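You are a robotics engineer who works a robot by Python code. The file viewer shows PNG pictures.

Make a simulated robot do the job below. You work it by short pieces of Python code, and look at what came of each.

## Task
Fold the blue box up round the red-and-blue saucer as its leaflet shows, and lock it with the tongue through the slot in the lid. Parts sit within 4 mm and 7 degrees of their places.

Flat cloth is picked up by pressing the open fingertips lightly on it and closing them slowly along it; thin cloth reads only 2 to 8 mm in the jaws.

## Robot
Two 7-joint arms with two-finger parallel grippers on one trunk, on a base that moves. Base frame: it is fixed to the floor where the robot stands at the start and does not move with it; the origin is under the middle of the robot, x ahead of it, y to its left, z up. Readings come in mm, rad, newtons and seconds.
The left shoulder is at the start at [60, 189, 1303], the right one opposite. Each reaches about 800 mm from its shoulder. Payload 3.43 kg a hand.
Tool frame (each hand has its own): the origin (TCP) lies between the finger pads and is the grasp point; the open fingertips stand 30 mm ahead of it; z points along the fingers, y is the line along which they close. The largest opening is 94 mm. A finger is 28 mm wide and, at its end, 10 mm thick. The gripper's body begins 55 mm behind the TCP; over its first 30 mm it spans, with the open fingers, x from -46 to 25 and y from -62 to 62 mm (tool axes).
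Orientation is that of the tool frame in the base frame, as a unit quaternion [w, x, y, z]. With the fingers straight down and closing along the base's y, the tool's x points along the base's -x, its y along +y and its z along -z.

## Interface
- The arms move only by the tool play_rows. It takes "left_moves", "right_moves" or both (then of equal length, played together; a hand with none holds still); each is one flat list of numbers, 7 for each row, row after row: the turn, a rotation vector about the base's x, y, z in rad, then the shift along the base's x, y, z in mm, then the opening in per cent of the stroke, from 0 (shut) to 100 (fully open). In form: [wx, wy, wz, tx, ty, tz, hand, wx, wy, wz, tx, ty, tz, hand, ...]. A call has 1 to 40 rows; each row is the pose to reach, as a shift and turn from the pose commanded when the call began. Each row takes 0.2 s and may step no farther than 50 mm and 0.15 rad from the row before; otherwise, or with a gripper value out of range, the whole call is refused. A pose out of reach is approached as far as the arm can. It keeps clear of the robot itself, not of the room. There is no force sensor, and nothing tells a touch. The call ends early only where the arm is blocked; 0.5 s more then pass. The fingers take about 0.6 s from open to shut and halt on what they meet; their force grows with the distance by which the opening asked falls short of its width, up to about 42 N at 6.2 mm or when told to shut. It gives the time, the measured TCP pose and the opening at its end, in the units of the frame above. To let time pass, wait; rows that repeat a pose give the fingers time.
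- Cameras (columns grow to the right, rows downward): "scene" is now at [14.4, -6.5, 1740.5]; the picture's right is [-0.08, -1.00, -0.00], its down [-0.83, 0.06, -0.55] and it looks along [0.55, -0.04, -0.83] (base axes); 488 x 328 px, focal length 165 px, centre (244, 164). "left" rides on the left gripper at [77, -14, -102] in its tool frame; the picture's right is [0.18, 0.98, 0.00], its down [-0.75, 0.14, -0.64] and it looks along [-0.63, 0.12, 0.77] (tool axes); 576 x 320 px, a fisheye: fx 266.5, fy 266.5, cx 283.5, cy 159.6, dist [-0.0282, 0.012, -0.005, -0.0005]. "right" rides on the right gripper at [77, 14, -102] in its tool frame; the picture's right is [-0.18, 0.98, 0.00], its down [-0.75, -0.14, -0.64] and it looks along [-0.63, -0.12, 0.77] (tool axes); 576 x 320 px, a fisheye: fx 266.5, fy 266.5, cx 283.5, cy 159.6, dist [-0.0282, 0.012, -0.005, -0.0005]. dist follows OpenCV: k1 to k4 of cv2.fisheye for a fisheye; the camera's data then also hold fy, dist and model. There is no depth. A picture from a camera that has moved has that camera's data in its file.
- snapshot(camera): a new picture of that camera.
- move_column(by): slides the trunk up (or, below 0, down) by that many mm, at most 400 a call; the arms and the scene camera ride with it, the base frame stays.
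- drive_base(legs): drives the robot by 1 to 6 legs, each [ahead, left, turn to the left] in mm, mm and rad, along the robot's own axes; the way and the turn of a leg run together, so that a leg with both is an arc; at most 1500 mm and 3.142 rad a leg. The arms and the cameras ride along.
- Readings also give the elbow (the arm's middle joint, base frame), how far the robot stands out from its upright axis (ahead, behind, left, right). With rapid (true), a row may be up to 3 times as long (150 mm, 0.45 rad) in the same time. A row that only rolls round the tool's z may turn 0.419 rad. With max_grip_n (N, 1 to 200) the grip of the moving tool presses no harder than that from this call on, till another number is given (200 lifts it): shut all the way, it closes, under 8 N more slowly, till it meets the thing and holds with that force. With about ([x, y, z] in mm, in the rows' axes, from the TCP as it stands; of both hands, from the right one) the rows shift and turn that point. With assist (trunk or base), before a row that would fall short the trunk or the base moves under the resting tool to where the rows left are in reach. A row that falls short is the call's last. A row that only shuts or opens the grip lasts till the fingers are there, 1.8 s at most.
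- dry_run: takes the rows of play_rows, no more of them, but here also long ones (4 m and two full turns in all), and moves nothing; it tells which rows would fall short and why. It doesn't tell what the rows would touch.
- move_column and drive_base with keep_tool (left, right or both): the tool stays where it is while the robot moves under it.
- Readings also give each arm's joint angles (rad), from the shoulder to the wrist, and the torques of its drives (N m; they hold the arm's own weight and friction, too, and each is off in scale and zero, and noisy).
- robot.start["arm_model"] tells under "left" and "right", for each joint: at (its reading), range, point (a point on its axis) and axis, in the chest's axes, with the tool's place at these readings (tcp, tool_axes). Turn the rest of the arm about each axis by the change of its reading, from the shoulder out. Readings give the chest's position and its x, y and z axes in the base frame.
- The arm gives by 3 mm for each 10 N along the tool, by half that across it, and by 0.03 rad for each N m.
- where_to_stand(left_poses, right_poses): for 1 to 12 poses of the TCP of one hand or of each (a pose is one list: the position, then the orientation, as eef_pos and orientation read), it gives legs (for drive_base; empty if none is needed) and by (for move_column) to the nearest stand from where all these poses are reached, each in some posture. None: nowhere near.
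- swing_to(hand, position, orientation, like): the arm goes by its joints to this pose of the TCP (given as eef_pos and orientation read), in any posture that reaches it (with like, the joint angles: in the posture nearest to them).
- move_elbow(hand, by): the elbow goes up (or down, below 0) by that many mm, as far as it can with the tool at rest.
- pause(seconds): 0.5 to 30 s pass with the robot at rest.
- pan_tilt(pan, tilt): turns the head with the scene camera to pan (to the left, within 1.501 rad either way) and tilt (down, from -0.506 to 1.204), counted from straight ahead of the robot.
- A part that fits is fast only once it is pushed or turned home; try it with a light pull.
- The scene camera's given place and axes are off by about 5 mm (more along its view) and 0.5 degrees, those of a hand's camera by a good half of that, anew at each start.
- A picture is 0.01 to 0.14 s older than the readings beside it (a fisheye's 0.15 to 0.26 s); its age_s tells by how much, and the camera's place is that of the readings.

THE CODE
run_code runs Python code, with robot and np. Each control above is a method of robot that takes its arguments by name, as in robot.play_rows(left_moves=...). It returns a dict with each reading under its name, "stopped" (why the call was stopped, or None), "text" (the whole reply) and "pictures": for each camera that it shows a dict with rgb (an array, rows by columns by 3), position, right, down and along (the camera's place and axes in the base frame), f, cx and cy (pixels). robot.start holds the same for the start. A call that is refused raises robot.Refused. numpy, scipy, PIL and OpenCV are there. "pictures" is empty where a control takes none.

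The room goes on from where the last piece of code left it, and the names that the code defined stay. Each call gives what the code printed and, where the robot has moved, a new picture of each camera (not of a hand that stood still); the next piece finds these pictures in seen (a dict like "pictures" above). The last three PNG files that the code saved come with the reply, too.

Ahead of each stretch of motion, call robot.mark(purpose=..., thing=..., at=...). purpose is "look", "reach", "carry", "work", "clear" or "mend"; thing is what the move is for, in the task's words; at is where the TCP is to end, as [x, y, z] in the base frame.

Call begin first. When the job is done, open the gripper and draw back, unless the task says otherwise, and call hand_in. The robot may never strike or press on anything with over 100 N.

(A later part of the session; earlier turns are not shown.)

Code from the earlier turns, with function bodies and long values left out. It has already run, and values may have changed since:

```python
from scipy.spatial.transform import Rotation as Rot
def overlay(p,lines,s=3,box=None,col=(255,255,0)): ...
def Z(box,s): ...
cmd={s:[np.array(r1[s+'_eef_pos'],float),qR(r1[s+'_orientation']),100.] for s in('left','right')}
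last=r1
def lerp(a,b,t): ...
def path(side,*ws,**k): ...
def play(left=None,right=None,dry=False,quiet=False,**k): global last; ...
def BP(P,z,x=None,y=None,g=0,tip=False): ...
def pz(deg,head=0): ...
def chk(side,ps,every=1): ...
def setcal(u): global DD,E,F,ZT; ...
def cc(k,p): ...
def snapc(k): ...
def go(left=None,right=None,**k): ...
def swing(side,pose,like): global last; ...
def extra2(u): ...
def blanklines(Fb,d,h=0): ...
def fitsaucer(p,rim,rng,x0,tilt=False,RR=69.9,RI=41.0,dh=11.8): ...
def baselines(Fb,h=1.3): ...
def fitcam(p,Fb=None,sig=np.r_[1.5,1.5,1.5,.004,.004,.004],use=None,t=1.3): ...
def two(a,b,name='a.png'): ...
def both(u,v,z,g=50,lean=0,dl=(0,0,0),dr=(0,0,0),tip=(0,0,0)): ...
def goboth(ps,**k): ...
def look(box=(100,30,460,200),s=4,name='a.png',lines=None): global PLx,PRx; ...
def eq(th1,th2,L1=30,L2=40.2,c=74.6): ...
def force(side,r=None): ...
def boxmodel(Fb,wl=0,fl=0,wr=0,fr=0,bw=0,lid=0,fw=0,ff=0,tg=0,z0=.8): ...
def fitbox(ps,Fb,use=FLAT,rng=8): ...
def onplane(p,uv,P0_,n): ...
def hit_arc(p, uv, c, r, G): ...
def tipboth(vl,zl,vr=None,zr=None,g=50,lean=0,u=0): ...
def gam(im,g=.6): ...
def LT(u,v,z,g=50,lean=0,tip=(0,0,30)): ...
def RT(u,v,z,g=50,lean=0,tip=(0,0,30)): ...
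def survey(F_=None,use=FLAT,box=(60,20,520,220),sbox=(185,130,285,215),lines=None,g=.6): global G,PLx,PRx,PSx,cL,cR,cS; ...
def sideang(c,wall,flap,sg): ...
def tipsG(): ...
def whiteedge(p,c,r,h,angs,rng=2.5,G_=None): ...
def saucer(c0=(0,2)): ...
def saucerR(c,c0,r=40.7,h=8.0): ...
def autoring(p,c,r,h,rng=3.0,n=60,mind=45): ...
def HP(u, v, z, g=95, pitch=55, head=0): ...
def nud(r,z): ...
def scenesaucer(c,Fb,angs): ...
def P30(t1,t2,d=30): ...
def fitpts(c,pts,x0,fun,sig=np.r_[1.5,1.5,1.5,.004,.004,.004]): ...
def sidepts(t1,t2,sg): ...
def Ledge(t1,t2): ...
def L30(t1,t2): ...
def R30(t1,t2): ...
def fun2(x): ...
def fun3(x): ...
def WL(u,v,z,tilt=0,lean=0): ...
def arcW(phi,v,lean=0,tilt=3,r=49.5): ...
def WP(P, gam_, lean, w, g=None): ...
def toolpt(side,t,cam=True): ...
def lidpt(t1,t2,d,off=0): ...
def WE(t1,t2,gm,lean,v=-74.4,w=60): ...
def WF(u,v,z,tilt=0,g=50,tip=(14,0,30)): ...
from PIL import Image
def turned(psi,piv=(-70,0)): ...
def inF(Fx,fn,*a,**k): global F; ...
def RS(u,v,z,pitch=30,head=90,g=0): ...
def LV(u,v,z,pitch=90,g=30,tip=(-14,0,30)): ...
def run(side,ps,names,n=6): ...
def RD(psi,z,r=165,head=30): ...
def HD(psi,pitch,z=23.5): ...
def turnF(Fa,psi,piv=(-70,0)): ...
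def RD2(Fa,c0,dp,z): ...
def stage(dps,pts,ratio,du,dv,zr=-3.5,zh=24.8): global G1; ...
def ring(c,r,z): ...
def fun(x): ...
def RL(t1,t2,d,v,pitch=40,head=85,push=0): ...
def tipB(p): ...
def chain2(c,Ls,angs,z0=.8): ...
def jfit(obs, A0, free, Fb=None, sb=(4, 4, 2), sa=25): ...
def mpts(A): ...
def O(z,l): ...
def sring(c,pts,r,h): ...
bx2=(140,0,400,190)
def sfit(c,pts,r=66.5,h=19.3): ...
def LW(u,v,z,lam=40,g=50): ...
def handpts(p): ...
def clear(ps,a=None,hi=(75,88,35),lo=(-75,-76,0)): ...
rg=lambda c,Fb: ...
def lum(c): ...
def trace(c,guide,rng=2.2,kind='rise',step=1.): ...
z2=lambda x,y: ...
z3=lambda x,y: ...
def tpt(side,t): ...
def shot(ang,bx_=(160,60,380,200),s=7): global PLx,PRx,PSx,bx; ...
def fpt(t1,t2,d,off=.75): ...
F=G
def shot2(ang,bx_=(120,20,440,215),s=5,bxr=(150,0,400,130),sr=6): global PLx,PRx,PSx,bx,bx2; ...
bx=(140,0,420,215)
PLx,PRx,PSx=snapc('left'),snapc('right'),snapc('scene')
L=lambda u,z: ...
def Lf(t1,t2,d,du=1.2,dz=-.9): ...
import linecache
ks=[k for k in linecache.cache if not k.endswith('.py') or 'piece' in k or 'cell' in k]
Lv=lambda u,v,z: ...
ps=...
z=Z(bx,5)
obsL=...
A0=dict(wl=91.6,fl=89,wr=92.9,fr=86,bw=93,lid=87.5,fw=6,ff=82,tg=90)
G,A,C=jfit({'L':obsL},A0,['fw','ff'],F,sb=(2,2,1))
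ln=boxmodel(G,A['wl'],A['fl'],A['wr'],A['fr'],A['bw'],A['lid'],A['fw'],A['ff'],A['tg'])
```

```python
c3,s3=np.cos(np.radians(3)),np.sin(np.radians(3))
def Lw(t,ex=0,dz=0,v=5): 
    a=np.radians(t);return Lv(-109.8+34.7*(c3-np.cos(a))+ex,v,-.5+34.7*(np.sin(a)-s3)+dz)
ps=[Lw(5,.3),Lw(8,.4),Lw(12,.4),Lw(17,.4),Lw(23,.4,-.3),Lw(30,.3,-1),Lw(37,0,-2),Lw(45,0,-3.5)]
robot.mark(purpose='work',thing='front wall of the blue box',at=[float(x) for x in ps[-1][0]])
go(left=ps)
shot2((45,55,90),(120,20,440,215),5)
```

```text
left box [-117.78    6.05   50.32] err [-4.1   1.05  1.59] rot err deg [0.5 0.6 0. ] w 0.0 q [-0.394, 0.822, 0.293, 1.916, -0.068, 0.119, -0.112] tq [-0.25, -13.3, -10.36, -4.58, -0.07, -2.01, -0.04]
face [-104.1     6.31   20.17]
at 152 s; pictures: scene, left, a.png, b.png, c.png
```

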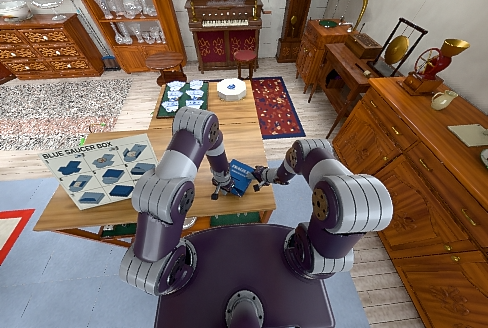

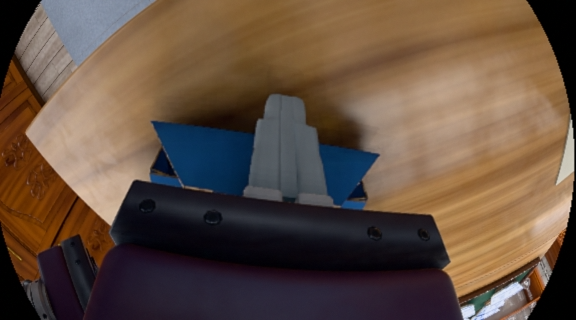

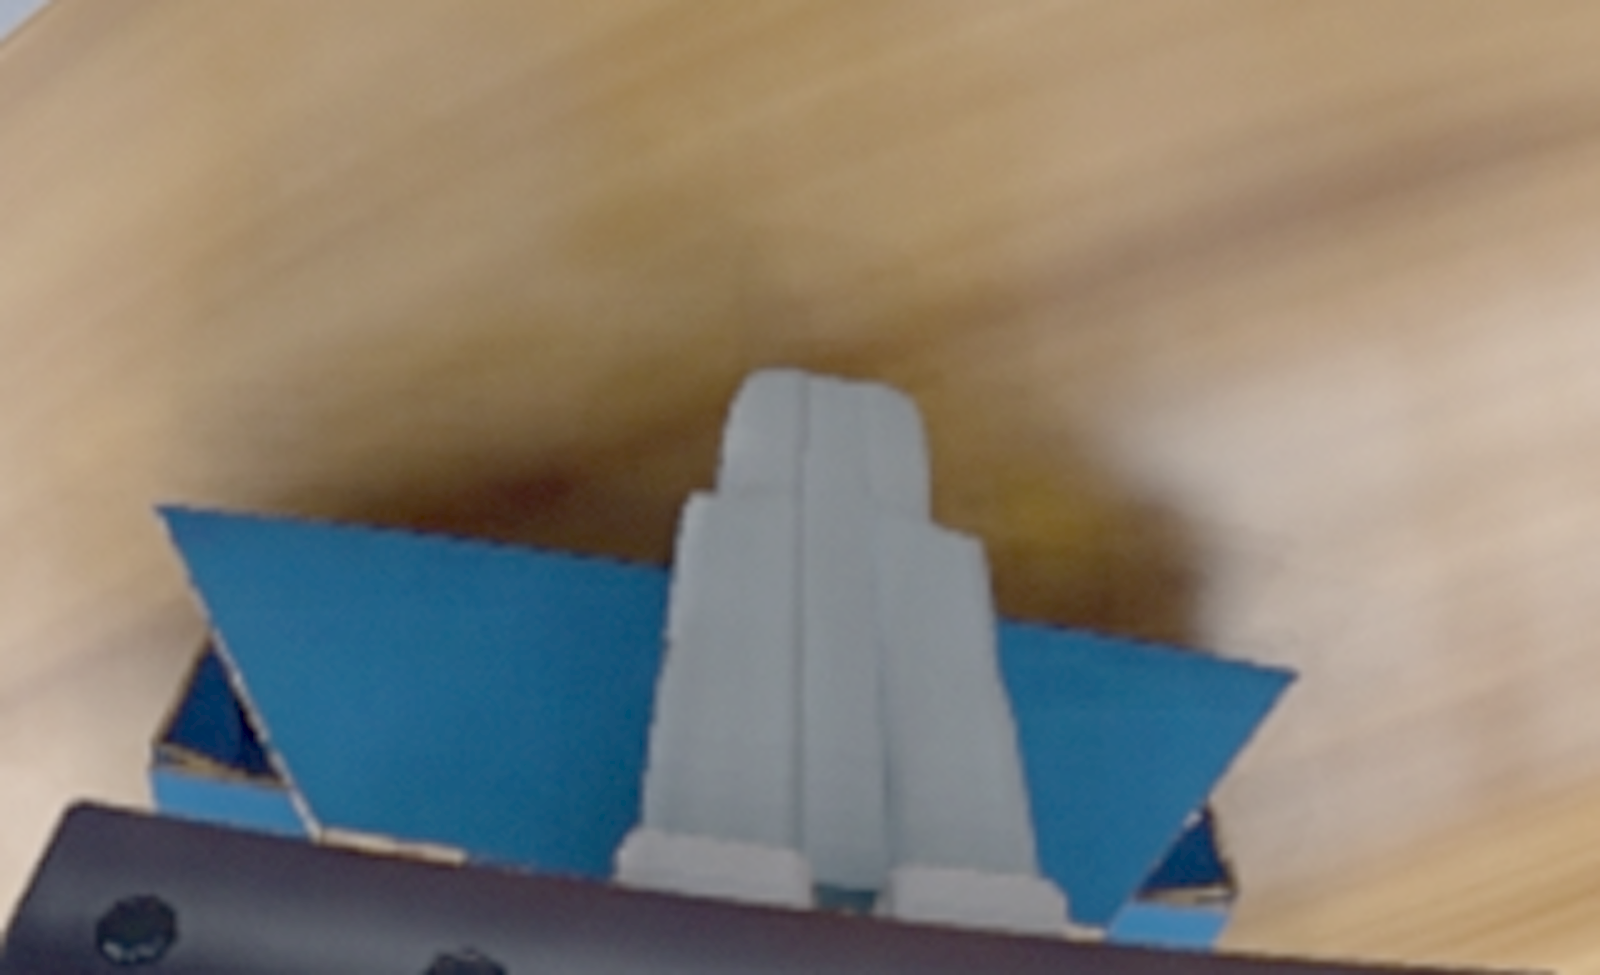

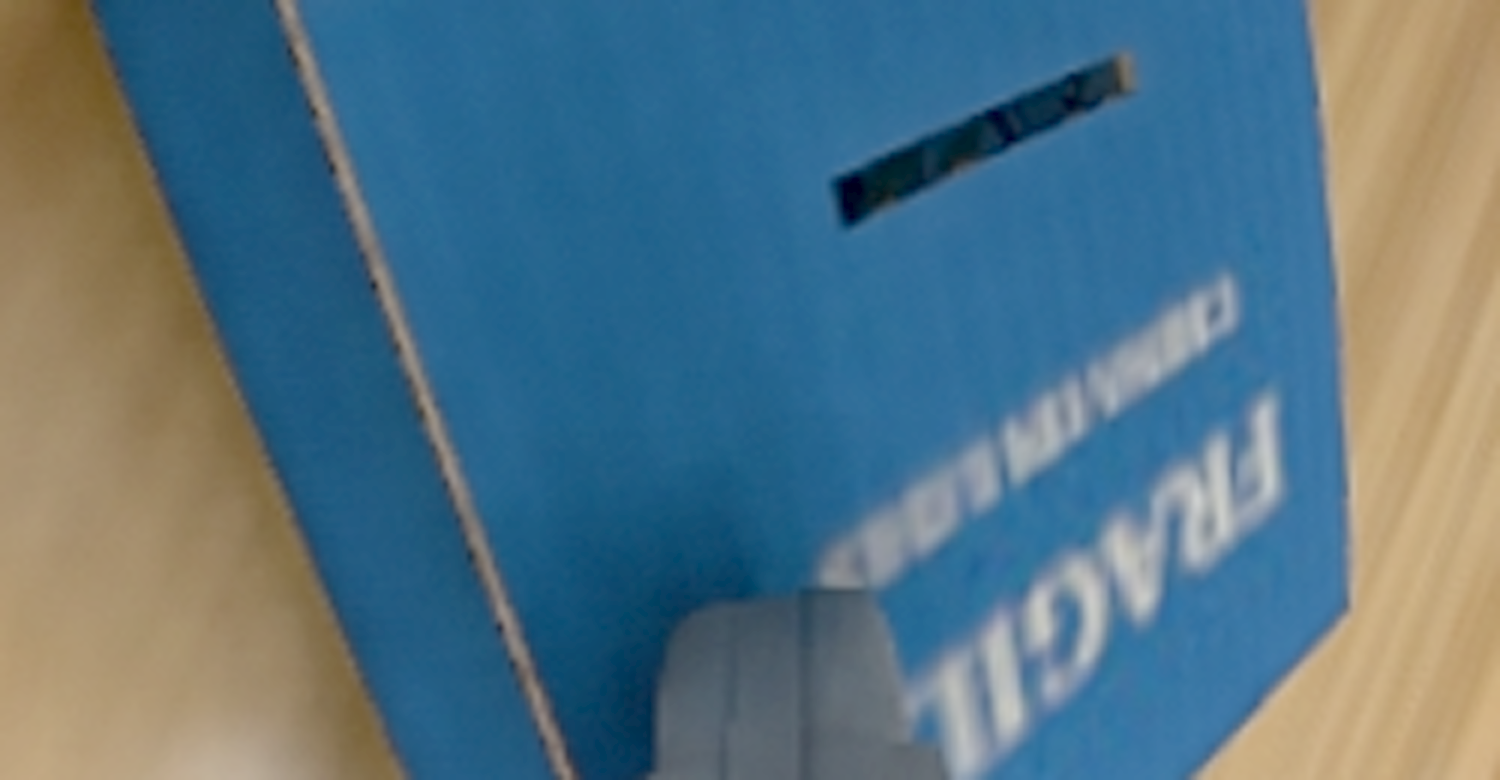

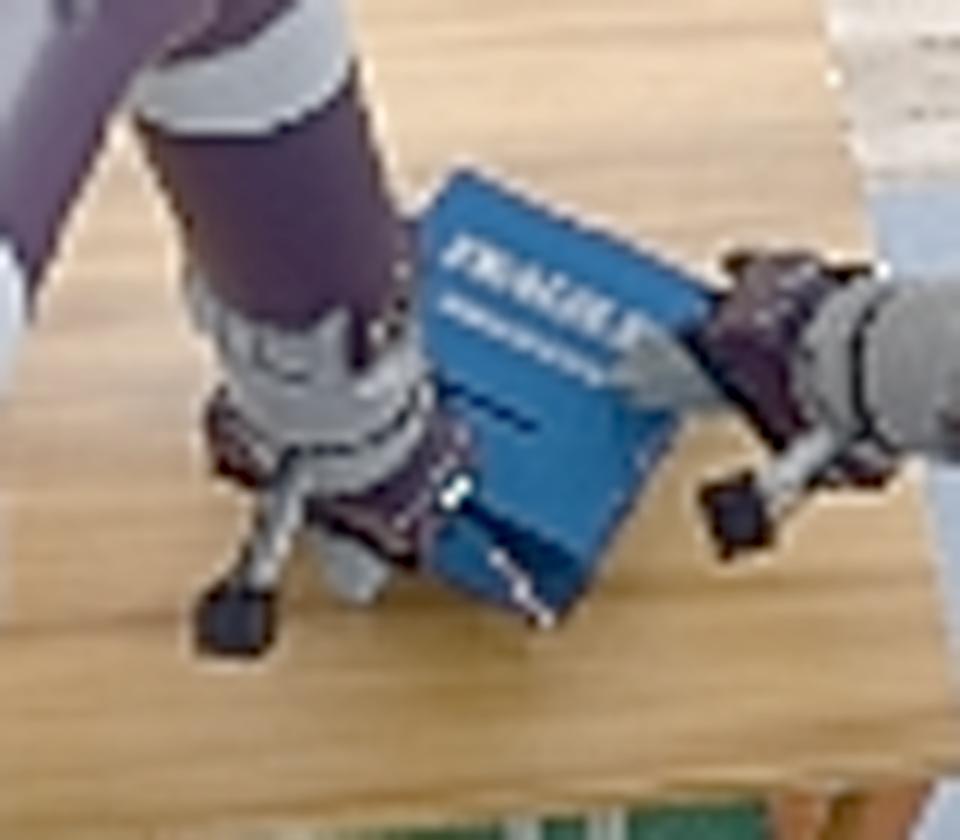

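```python
z=Z(bx,5)
obsL=O(z,[('r_fw1',(156,507)),('l_fw1',(1299,676)),('r_fe',(317,838)),('l_fe',(1106,938)),('r_t0',(467,859)),('r_lid',(152,768)),('l_lid',(1233,905)),('r_wn',(158,738)),('l_wn',(1232,889))])
A0=dict(wl=91.6,fl=89,wr=92.9,fr=86,bw=93,lid=87.5,fw=40,ff=55,tg=90)
G,A,C=jfit({'L':obsL},A0,['fw','ff','wl','wr'],F,sb=(2,2,1))
cL=C['L'];print({k:np.round(v,1) for k,v in mpts(A).items() if k in('l_fw1','l_fe','l_t1')},toolpt('left',(-14,0,30)))
ps=[Lv(-98.5,5,23),Lv(-95.5,5,25.3),Lv(-92,5,26.5),Lv(-88,5,26.5),Lv(-84,5,26),Lv(-80.5,5,25.5),Lv(-77.5,5,25),Lv(-75.8,5,25)]
robot.mark(purpose='work',thing='front wall of the blue box',at=[float(x) for x in ps[-1][0]])
go(left=ps)
shot2((90,55,90),(120,20,440,215),5)
```

```text
shift [ 0.66 -0.22 -0.54] +- [1.21 1.16 0.29] {'fw': (34.1, 0.8), 'ff': (62.0, 1.4), 'wl': (90.7, 1.3), 'wr': (90.9, 1.2)} rms 0.84 max 2.2 11
{'l_fw1': array([-103.7,   74.7,   20.2]), 'l_fe': array([-99. ,  39.5,  64.8]), 'l_t1': array([-84.1,  19. ,  63.2])} (array([-104.82,    5.55,   20.17]), array([-105.15,    5.69,   19.55]))
left box [-90.65   4.26  57.92] err [-0.85 -0.74  2.92] rot err deg [0.4 0.  0. ] w 0.0 q [-0.41, 0.845, 0.255, 1.85, -0.04, 0.192, -0.126] tq [-0.23, -12.24, -8.99, -2.08, -0.07, -0.57, 0.02]
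face [-76.68   4.45  27.9 ]
at 154 s; pictures: scene, left, a.png, b.png, c.png
```

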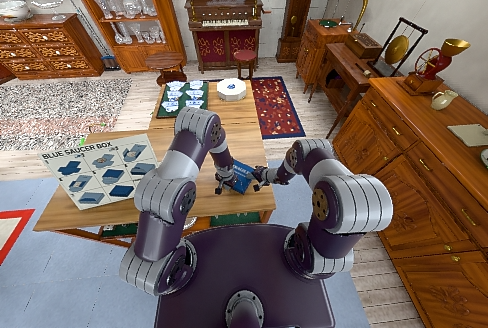

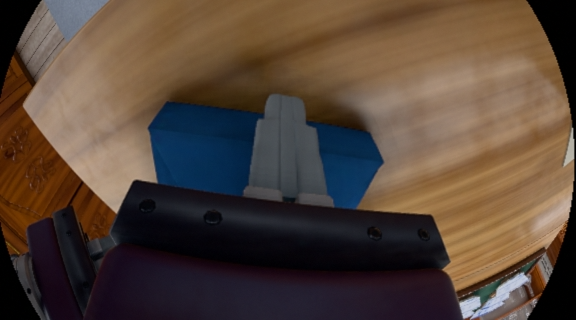

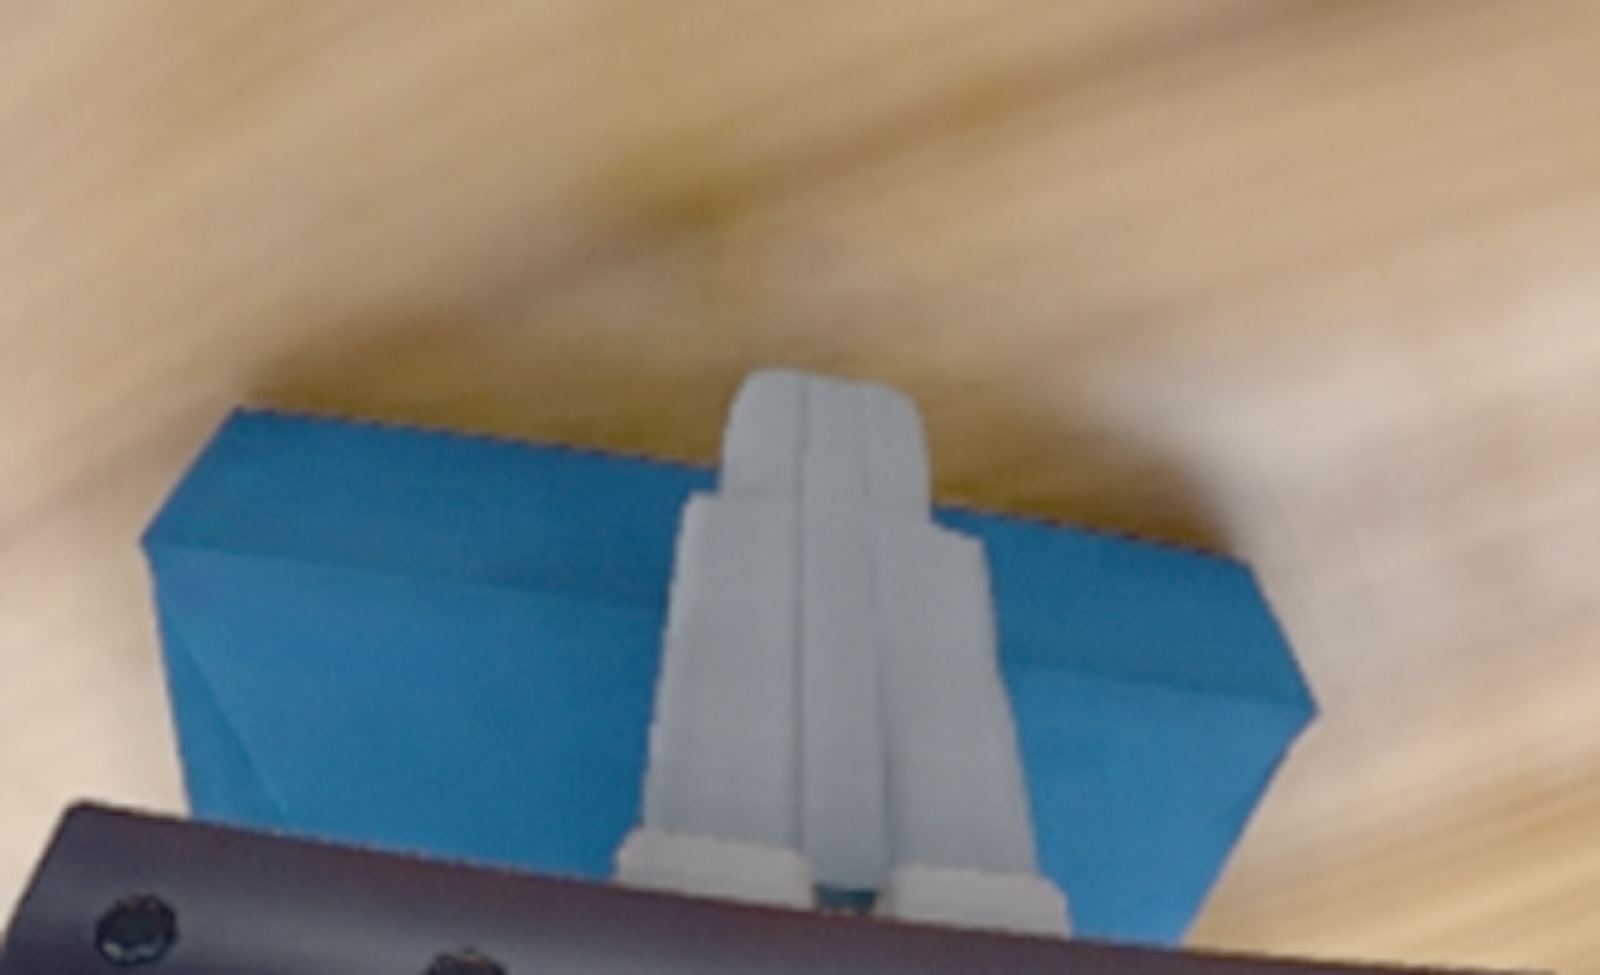

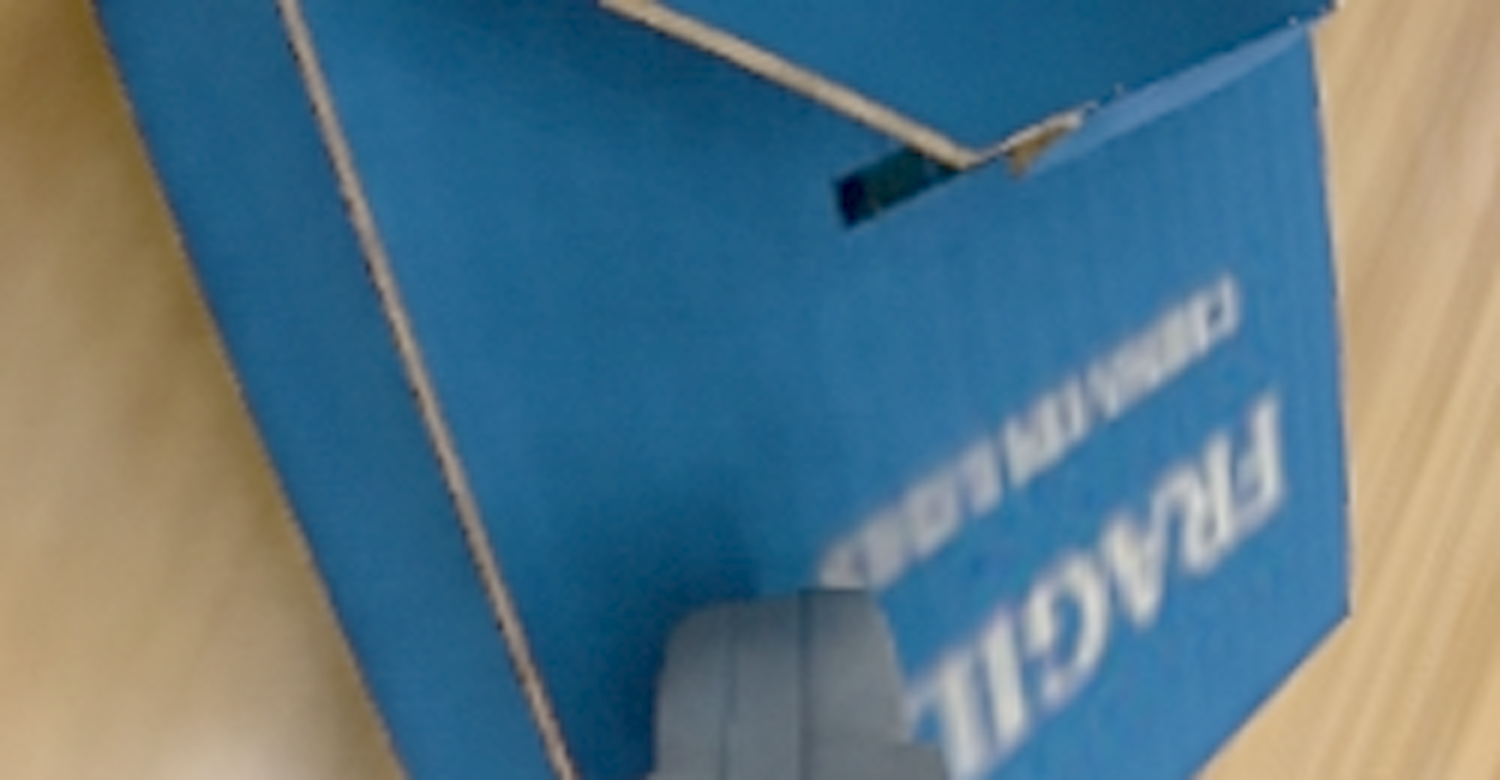

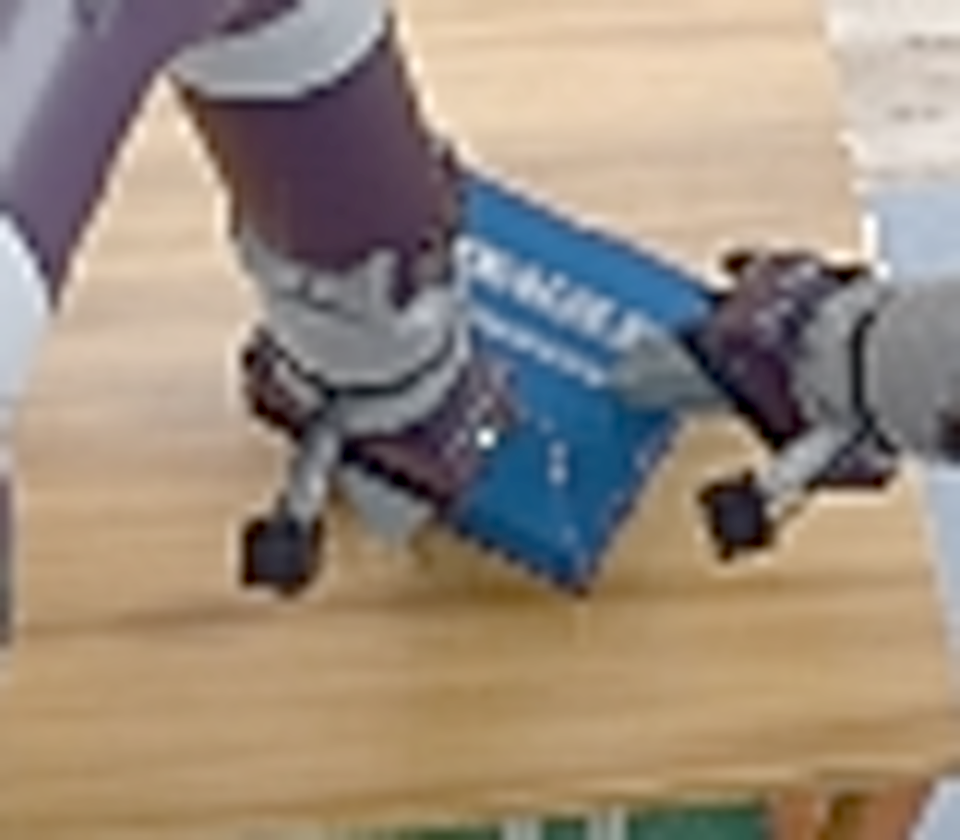

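```python
Image.fromarray(gam(overlay(PRx,[],12,(270,0,390,60)),.6)).save('b.png')
z=Z(bx,5);zr=Z(bx2,6)
obsL=O(z,[('r_fw0',(236,407)),('l_fw0',(1249,562)),('r_fw1',(141,541)),('l_fw1',(1322,709)),(('r_fw1','r_fe'),(283,812)),(('l_fw1','l_fe'),(1200,845)),(('r_lid','r_bw1'),(186,800)),(('l_lid','l_bw1'),(1186,935))])
obsR=O(zr,[('r_fe',(972,162)),(('r_fw1','r_fe'),(620,2)),('r_t0',(1080,116)),('r_slot',(839,203)),(('r_fe','l_fe'),(1295,22)),('l_bw1',(1350,612)),(('l_lid','l_bw1'),(1312,50)),(('r_lid','r_bw1'),(288,2)),(('r_lid','r_bw1'),(568,775))])
A0=dict(wl=91.6,fl=89,wr=92.9,fr=86,bw=92,lid=88,fw=89,ff=60,tg=90)
G,A,C=jfit({'L':obsL,'R':obsR},A0,['fw','ff','bw','lid'],F,sb=(2,2,1))
cL=C['L'];cR=C['R'];print({k:np.round(v,1) for k,v in mpts(A).items() if k in('l_fw1','l_fe','l_t1','l_slot','l_lid')},toolpt('left',(-14,0,30)))
ln=boxmodel(G,A['wl'],A['fl'],A['wr'],A['fr'],A['bw'],A['lid'],A['fw'],A['ff'],A['tg'])
Image.fromarray(gam(overlay(C['L'],ln,5,bx),.55)).save('a.png')
Image.fromarray(gam(overlay(C['R'],ln,12,(270,0,390,60)),.6)).save('c.png')
print(F.B(PRx['position']))
```

```text
shift [-0.18 -0.42 -0.53] +- [1.05 0.94 0.22] {'fw': (88.8, 1.0), 'ff': (55.1, 1.3), 'bw': (93.3, 1.5), 'lid': (86.7, 1.6)} rms 0.58 max 1.2 17
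{'l_lid': array([-72.1,  74.7,  33.9]), 'l_slot': array([-30.2,  27. ,  33.8]), 'l_fw1': array([-75.7,  74.7,  35.5]), 'l_fe': array([-39.5,  39.5,  61.9]), 'l_t1': array([-30.7,  19. ,  49.8])} (array([-76.54,   4.17,  27.9 ]), array([-75.63,   4.21,  28.85]))
[ -72.78 -133.26  139.53]
at 154 s; pictures: b.png, a.png, c.png
```

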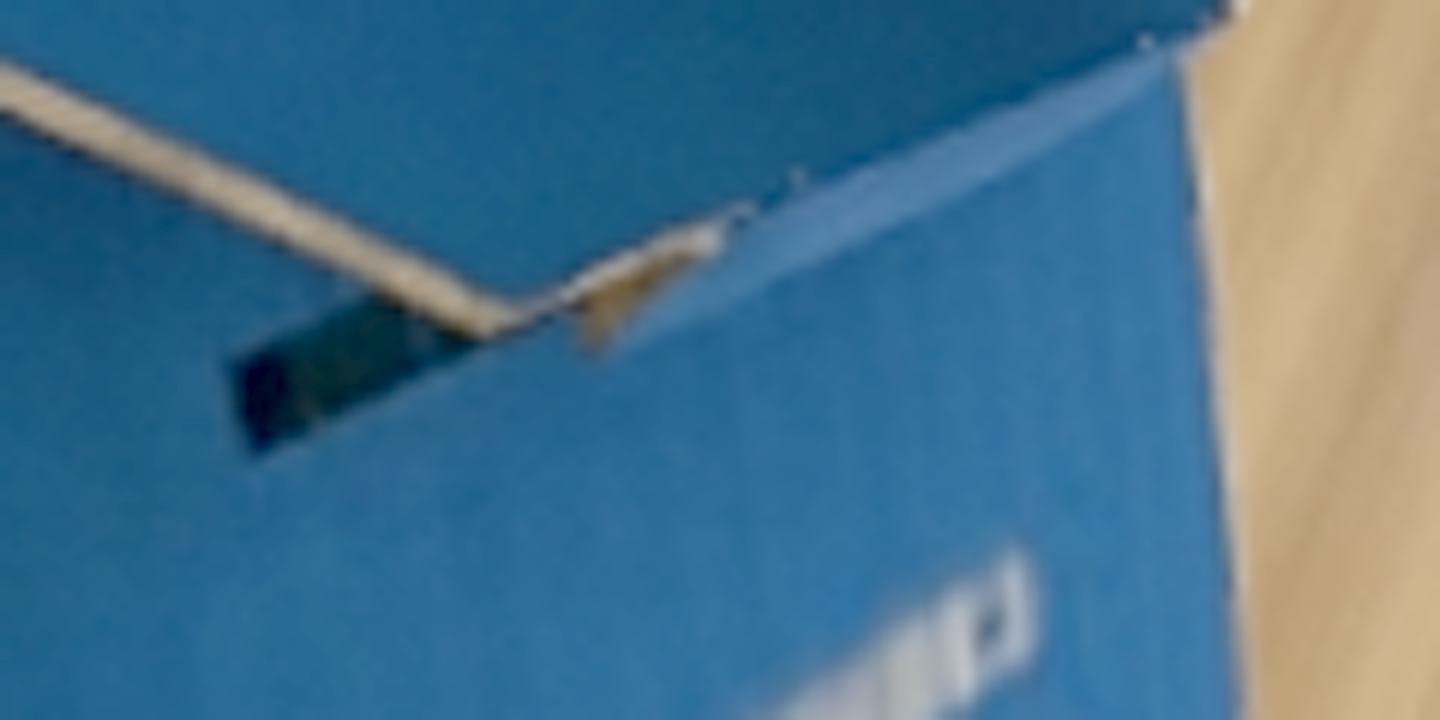

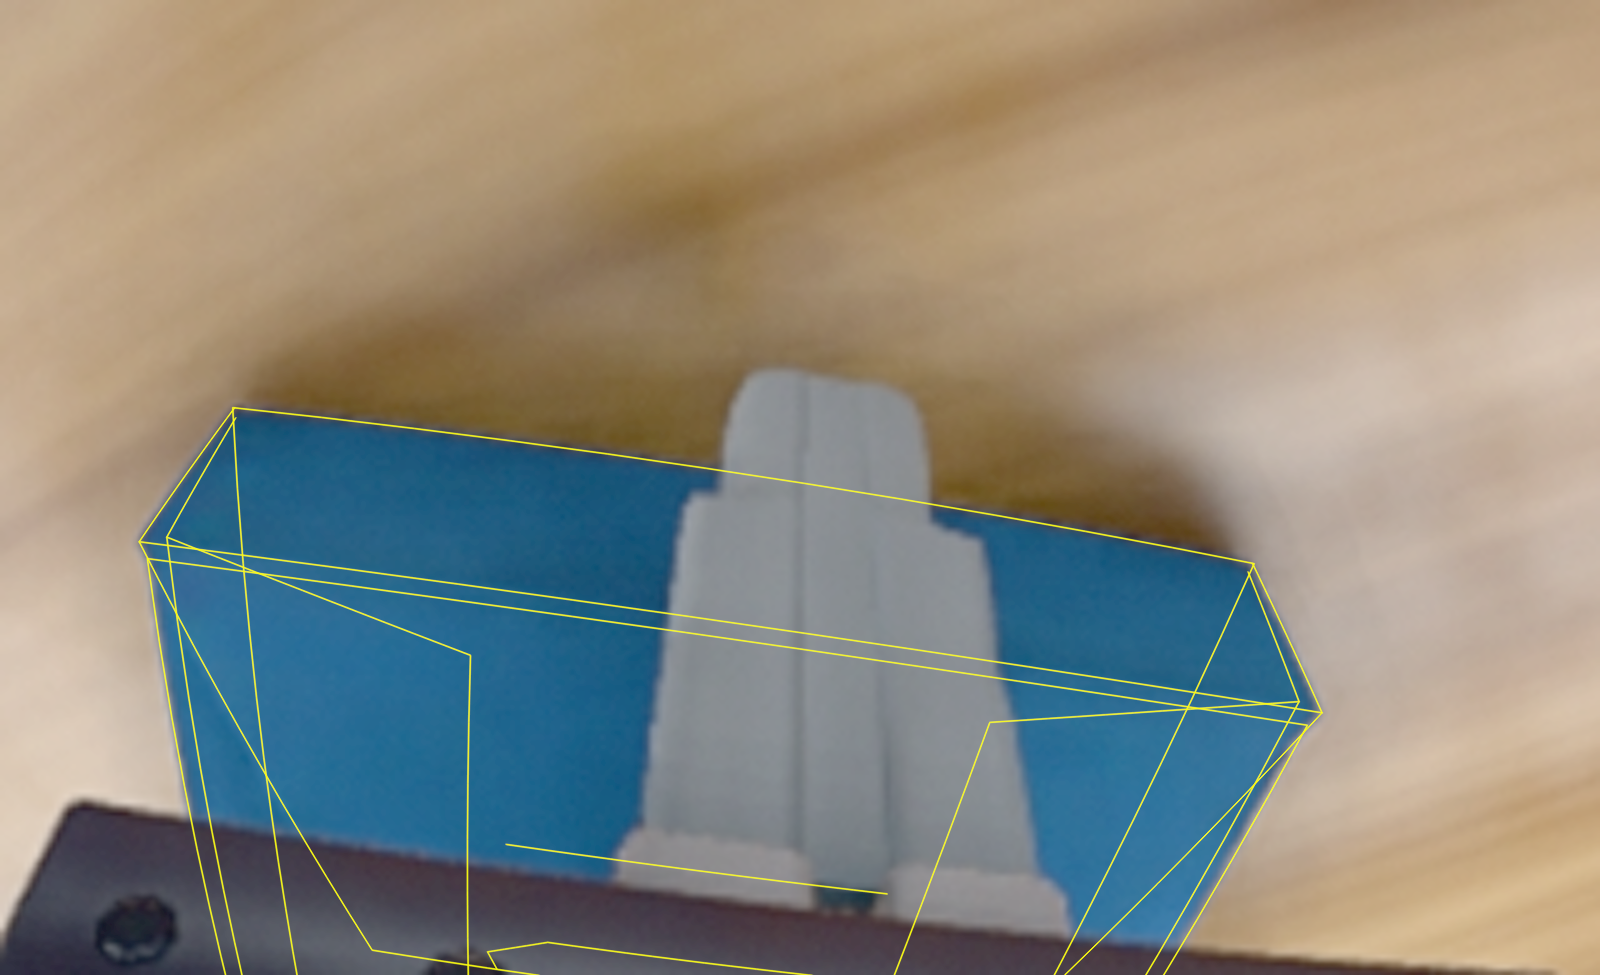

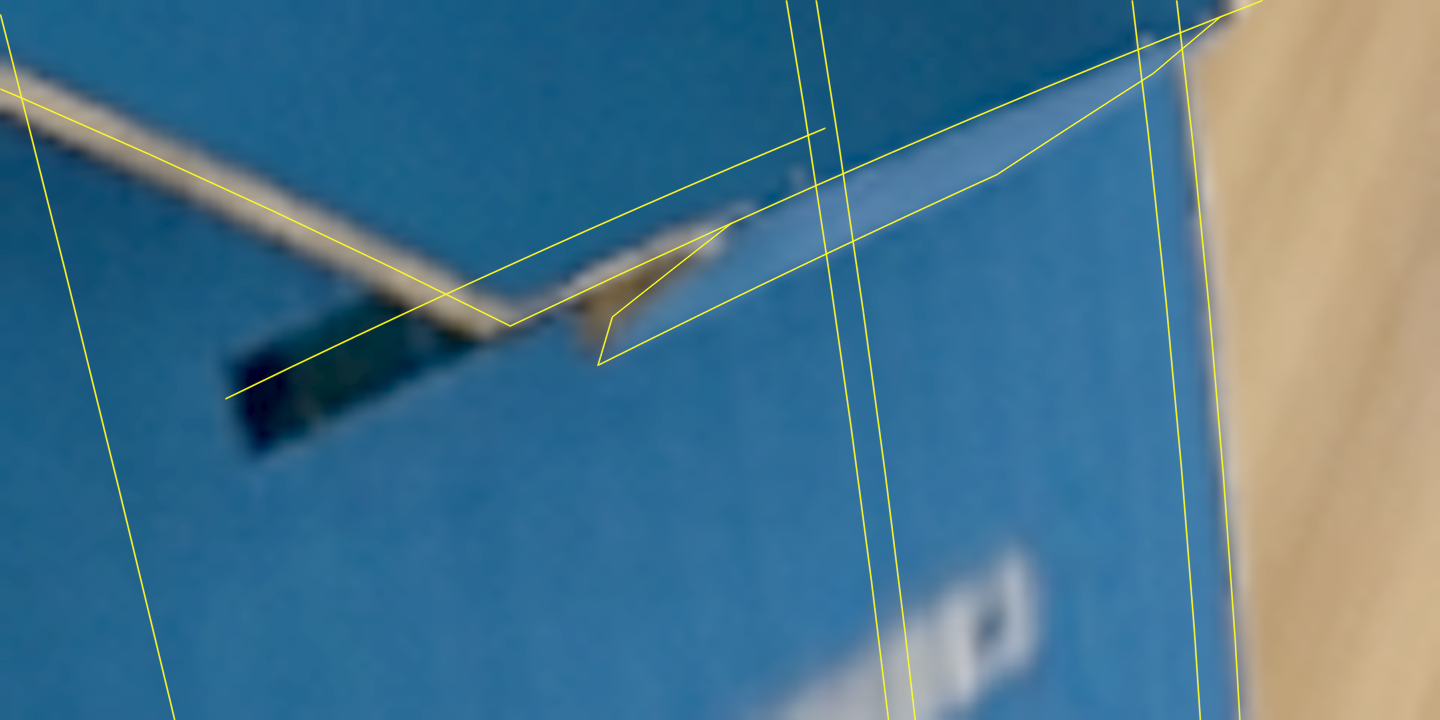

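```python
F=G
def FK(u,z,p,g,v=0): return BP((u,v,z),pz(p),x=(0,1,0),g=g,tip=(0,-.47*g,30))
fp=np.array([(x,y,z) for x in(-14,14) for y in(-10,10) for z in(30,20,10)],float)
a=cmd['left'];b=FK(-90,25,42,0)
TR=[]
n=14
for i in range(1,n+1):
    t=i/n;p=lerp(a,b,t)
    P=F.B(p[0]+p[1].apply(fp));m=P[:,2]<40
    du=min(0,(-77-6*min(1,t*4))-P[m,0].max())
    p[0]=p[0]+F.D((du,0,0));TR.append(p)
    P=F.B(p[0]+p[1].apply(fp));k=np.argmax(P[:,0]);print(i,P[k].round(1),P[:,2].min().round(1),end=' | ')
OP=[FK(-90,25,42,g) for g in(7,14,21,28)]+[FK(-87,26,42.5,35),FK(-84,27,43.5,35),FK(-81,28,44.5,35),FK(-79,28.5,45,35)]
EN=[FK(-78,28.5,p,35) for p in(50,55,60,65,70,76)]
print();chk('left',TR+OP+EN,3)
play(left=TR+OP+EN,dry=True)
print(robot.start['arm_model']['left'] if 0 else [np.round(j['range'],2).tolist() for j in robot.start['arm_model']['left']['joints']] if 'joints' in robot.start['arm_model']['left'] else robot.start['arm_model']['left'].keys())
```

```text
1 [-78.7  14.2  25.5] 23.2 | 2 [-80.4  13.3  26. ] 21.7 | 3 [-82.1  12.2  26.7] 20.2 | 4 [-83.   10.7  27.4] 19.0 | 5 [-83.    9.   28.1] 18.0 | 6 [-83.    7.1  28.8] 17.2 | 7 [-83.    4.9  29.5] 16.6 | 8 [-83.    2.5  30.2] 16.2 | 9 [-83.   -0.1  30.8] 16.0 | 10 [-83.   -2.7  31.4] 16.0 | 11 [-83.   -5.5  31.8] 16.1 | 12 [-83.   -8.3  32.2] 16.5 | 13 [-83.  -11.2  32.4] 17.0 | 14 [-83.3  14.   32.4] 17.6 | 
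left 0 0.0 [-0.43, 0.76, 0.41, 1.81, -0.31, 0.12, 0.06]
left 3 0.0 [-0.48, 0.16, 1.42, 1.25, -0.96, 0.14, 0.41]
left 6 0.0 [-0.49, 0.02, 1.62, 1.26, -2.5, 0.23, 1.65]
left 8 4.5 [-0.49, 0.04, 1.62, 1.34, -2.82, 0.43, 1.76]
left 9 12.5 [-0.52, 0.06, 1.62, 1.36, -2.82, 0.52, 1.68]
left 10 21.0 [-0.54, 0.09, 1.62, 1.37, -2.82, 0.61, 1.6]
left 11 30.0 [-0.57, 0.12, 1.62, 1.38, -2.82, 0.7, 1.53]
left 12 39.3 [-0.59, 0.15, 1.62, 1.38, -2.82, 0.78, 1.46]
left 13 49.0 [-0.62, 0.19, 1.62, 1.38, -2.82, 0.87, 1.38]
left 14 48.8 [-0.61, 0.18, 1.62, 1.38, -2.82, 0.85, 1.38]
left 15 48.6 [-0.61, 0.16, 1.62, 1.38, -2.82, 0.84, 1.37]
left 16 48.3 [-0.61, 0.15, 1.62, 1.38, -2.82, 0.82, 1.37]
left 17 48.0 [-0.61, 0.14, 1.62, 1.38, -2.82, 0.81, 1.36]
left 18 47.1 [-0.6, 0.11, 1.62, 1.37, -2.82, 0.76, 1.35]
left 19 46.0 [-0.59, 0.1, 1.62, 1.36, -2.82, 0.71, 1.33]
left 20 44.7 [-0.58, 0.08, 1.62, 1.34, -2.82, 0.66, 1.31]
left 21 44.0 [-0.57, 0.07, 1.62, 1.33, -2.82, 0.63, 1.3]
left 22 38.2 [-0.54, 0.03, 1.62, 1.28, -2.82, 0.45, 1.24]
left 23 31.1 [-0.5, 0.01, 1.62, 1.23, -2.82, 0.28, 1.19]
left 24 22.9 [-0.47, 0.01, 1.62, 1.16, -2.82, 0.13, 1.15]
left 27 0.0 [-0.41, 0.53, 0.8, 1.59, -1.2, -0.05, -0.54]
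left hand would fall short: row 10, 11, 12, 13, 14, 15, 16, 17, 18, 19, 20, 21, 22, 23, 24, 25, 26, 27 (row 10: joint 3, 5 at its end (1 is at the shoulder); short by 2.0 mm and 0.122 rad; another posture of the arm reaches the last pose; with assist the robot looks for a place from which the rows are in reach)
dict_keys(['at', 'range', 'point', 'axis', 'slides', 'tcp', 'tool_axes'])
at 154 s; pictures: scene
```

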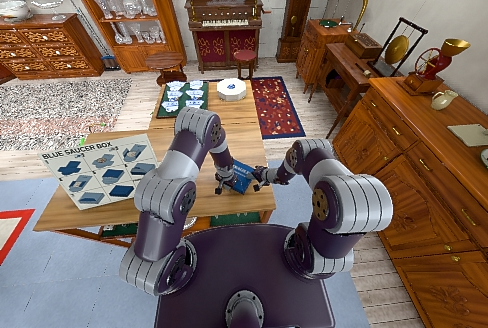

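```python
M=robot.start['arm_model']['left'];print(np.round(M['range'],2).tolist());print(np.round(M['axis'],2).tolist());print(np.round(M['point'],0).tolist(),M['at'],M['tcp'])
print(F.D((1,0,0)),F.W((0,0,0)))
def FK2(u,z,p,g,v=0,s=1): return BP((u,v,z),pz(p),x=(0,s,0),g=g,tip=(0,-s*.47*g,30))
a=cmd['left']
for nm,ws in (('pitch only',[LV(-83,5,32,45,0)]),('pitch then roll+',[LV(-83,5,32,45,0),FK2(-90,25,42,0)]),('pitch then roll-',[LV(-83,5,32,45,0),FK2(-90,25,42,0,s=-1)])):
    ps=path('left',*ws,rad=.14);print(nm);chk('left',ps,3);play(left=ps,dry=True)
```

```text
[[-2.25, 2.25], [-0.31, 2.71], [-0.45, 1.66], [0.03, 2.57], [-2.86, 2.86], [-2.01, 0.96], [-3.0, 3.0]]
[[-0.0, 0.0, 1.0], [0.38, 0.92, 0.0], [0.38, 0.92, 0.0], [0.38, 0.92, 0.0], [-0.31, 0.13, 0.94], [0.38, 0.92, -0.0], [-0.0, 0.0, 1.0]]
[[59.0, 189.0, -100.0], [58.0, 190.0, 0.0], [104.0, 170.0, 151.0], [227.0, 120.0, 245.0], [284.0, 96.0, 175.0], [340.0, 72.0, 2.0], [341.0, 72.0, -68.0]] [-0.39427, 0.31887, 0.42185, 2.06123, 0.00192, 0.33737, 0.39235] [341.0, 71.8, -203.2]
[ 0.62 -0.78  0.  ] [ 516.66 -164.31  819.48]
pitch only
left 0 0.0 [-0.4, 0.56, 0.76, 1.62, 0.31, 0.08, -0.49]
left 3 0.0 [-0.33, 0.59, 0.81, 1.87, -0.21, -0.65, -0.05]
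left 5 0.0 [-0.27, 0.65, 0.98, 1.83, -0.25, -1.09, -0.11]
every row is in reach
pitch then roll+
left 0 0.0 [-0.4, 0.56, 0.76, 1.62, 0.31, 0.08, -0.49]
left 3 0.0 [-0.33, 0.59, 0.81, 1.87, -0.21, -0.65, -0.05]
left 6 0.0 [-0.27, 0.65, 0.99, 1.82, -0.25, -1.09, -0.24]
left 9 0.0 [-0.28, 0.64, 1.02, 1.81, -0.23, -1.11, -0.63]
left 12 0.0 [-0.29, 0.63, 1.04, 1.79, -0.23, -1.12, -1.02]
left 15 0.0 [-0.29, 0.62, 1.07, 1.77, -0.24, -1.13, -1.41]
left 17 0.0 [-0.28, 0.61, 1.08, 1.76, -0.25, -1.14, -1.67]
every row is in reach
pitch then roll-
left 0 0.0 [-0.4, 0.56, 0.76, 1.62, 0.31, 0.08, -0.49]
left 3 0.0 [-0.33, 0.59, 0.81, 1.87, -0.21, -0.65, -0.05]
left 6 0.0 [-0.27, 0.66, 0.98, 1.83, -0.26, -1.1, 0.02]
left 9 0.0 [-0.26, 0.68, 0.96, 1.84, -0.27, -1.12, 0.41]
left 12 0.0 [-0.27, 0.69, 0.95, 1.85, -0.27, -1.15, 0.8]
left 15 0.0 [-0.27, 0.71, 0.94, 1.86, -0.26, -1.18, 1.19]
left 17 0.0 [-0.28, 0.72, 0.93, 1.87, -0.24, -1.2, 1.45]
every row is in reach
at 154 s; pictures: scene
```

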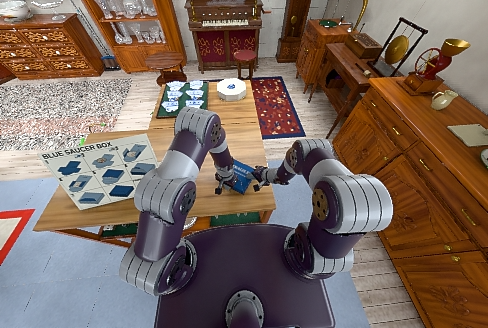

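```python
def RO(p,rho):
    r0=LV(0,0,0,p,0)[1];return r0*Rot.from_rotvec([0,0,np.radians(rho)])
print((RO(42,90)*FK(0,0,42,0)[1].inv()).magnitude(),(RO(42,-90)*FK(0,0,42,0)[1].inv()).magnitude())
sg=1 if (RO(42,90)*FK(0,0,42,0)[1].inv()).magnitude()<.1 else -1
TR=[];n=14
ps_=np.interp(np.arange(1,n+1),[0,4,14],[90,68,42]);rs=np.interp(np.arange(1,n+1),[0,4,14],[0,14,90])*sg
for i in range(n):
    t=(i+1)/n;r=RO(ps_[i],rs[i])
    tip=np.array((-90,5*(1-t),25.));p=[F.W(tip)-r.apply((0,0,30.)),r,0.]
    P=F.B(p[0]+r.apply(fp));m=P[:,2]<40
    du=min(0,(-77-6*min(1,t*4))-P[m,0].max());p[0]=p[0]+F.D((du,0,0));TR.append(p)
    P=F.B(p[0]+r.apply(fp));k=np.argmax(P[:,0]);print(i,P[k].round(1),P[:,2].min().round(1),end=' | ')
EN=[FK(-78,28.5,p,35) for p in(50,55,60,64)]+[FK(-76,26,67,35),FK(-75.5,24,69,35)]
print();chk('left',TR+OP+EN,2)
play(left=TR+OP+EN,dry=True)
clear(TR[::3]+OP[::3],hi=(75,75,35),lo=(-75,-75,0))
```

```text
1.415262216750919e-16 3.141592653589793
0 [-78.7  13.8  26.4] 23.6 | 1 [-80.4  12.5  27.9] 22.1 | 2 [-82.1  11.2  29.4] 20.6 | 3 [-83.    9.9  31. ] 19.0 | 4 [-83.    7.4  32. ] 18.0 | 5 [-83.    4.8  32.8] 17.2 | 6 [-83.    2.1  33.5] 16.5 | 7 [-83.   -0.5  34.1] 15.9 | 8 [-83.   -3.1  34.5] 15.5 | 9 [-83.   -5.6  34.6] 15.4 | 10 [-83.   -8.   34.5] 15.5 | 11 [-83.  -10.2  34.1] 15.9 | 12 [-83.  -12.2  33.4] 16.6 | 13 [-83.3  14.   32.4] 17.6 | 
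left 0 0.0 [-0.4, 0.68, 0.55, 1.75, 0.23, 0.08, -0.48]
left 2 0.0 [-0.37, 0.71, 0.47, 1.98, -0.2, -0.31, -0.2]
left 4 0.0 [-0.35, 0.69, 0.57, 2.02, -0.19, -0.56, -0.44]
left 6 0.0 [-0.33, 0.69, 0.64, 2.02, -0.19, -0.72, -0.72]
left 8 0.0 [-0.32, 0.7, 0.7, 2.01, -0.2, -0.87, -1.0]
left 10 0.0 [-0.3, 0.72, 0.76, 1.98, -0.21, -1.02, -1.28]
left 12 0.0 [-0.29, 0.75, 0.83, 1.94, -0.23, -1.16, -1.56]
left 14 0.0 [-0.29, 0.76, 0.85, 1.92, -0.24, -1.21, -1.69]
left 16 0.0 [-0.29, 0.74, 0.84, 1.93, -0.24, -1.2, -1.68]
left 18 0.0 [-0.3, 0.72, 0.82, 1.94, -0.23, -1.15, -1.67]
left 20 0.0 [-0.32, 0.71, 0.78, 1.94, -0.22, -1.07, -1.66]
left 22 0.0 [-0.34, 0.68, 0.72, 1.95, -0.2, -0.9, -1.63]
left 24 0.0 [-0.37, 0.66, 0.61, 1.94, -0.19, -0.59, -1.6]
left 26 0.0 [-0.39, 0.69, 0.54, 1.89, -0.21, -0.38, -1.56]
left 27 0.0 [-0.4, 0.7, 0.52, 1.87, -0.22, -0.32, -1.54]
every row is in reach
[(2.0, 24.0), (5.0, 19.0), (8.0, 16.0), (8.0, 15.0), (8.0, 16.0), (5.0, 17.0), (5.0, 18.0), (6.0, 19.0)]
at 154 s; pictures: scene
```

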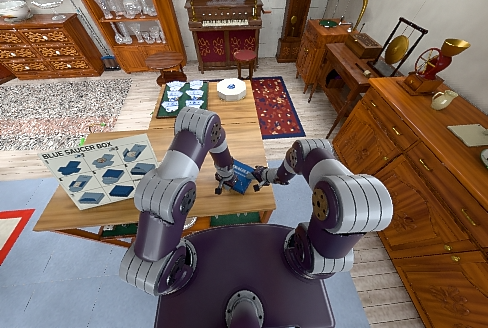

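```python
TR=[]
for i in range(n):
    t=(i+1)/n;r=RO(ps_[i],rs[i])
    tip=np.array((-90,5*(1-t),25.));p=[F.W(tip)-r.apply((0,0,30.)),r,0.]
    P=F.B(p[0]+r.apply(fp));m=P[:,2]<40;k=np.argmax(P[:,0])
    du=min(0,(-77-6*min(1,t*7))-P[m,0].max());dz=min(0,(30+2.5*t**4)-P[k,2])
    p[0]=p[0]+F.D((du,0,dz));TR.append(p)
robot.mark(purpose='reach',thing='front wall and front flap of the blue box',at=[float(x) for x in TR[-1][0]])
go(left=TR)
shot2((78,55,90),(100,0,476,230),4)
print(tpt('left',(0,0,30)))
```

```text
left box [-114.17    2.23   46.62] err [-1.87  2.23  1.54] rot err deg [ 0.  -0.3 -0. ] w 0.0 q [-0.255, 0.827, 0.773, 1.984, -0.253, -1.269, -1.716] tq [0.05, -10.52, -6.44, 0.93, -0.16, -1.26, -0.01]
face [-91.79 -11.77  26.63]
[-91.78   2.23  26.64]
at 158 s; pictures: scene, left, a.png, b.png, c.png
```

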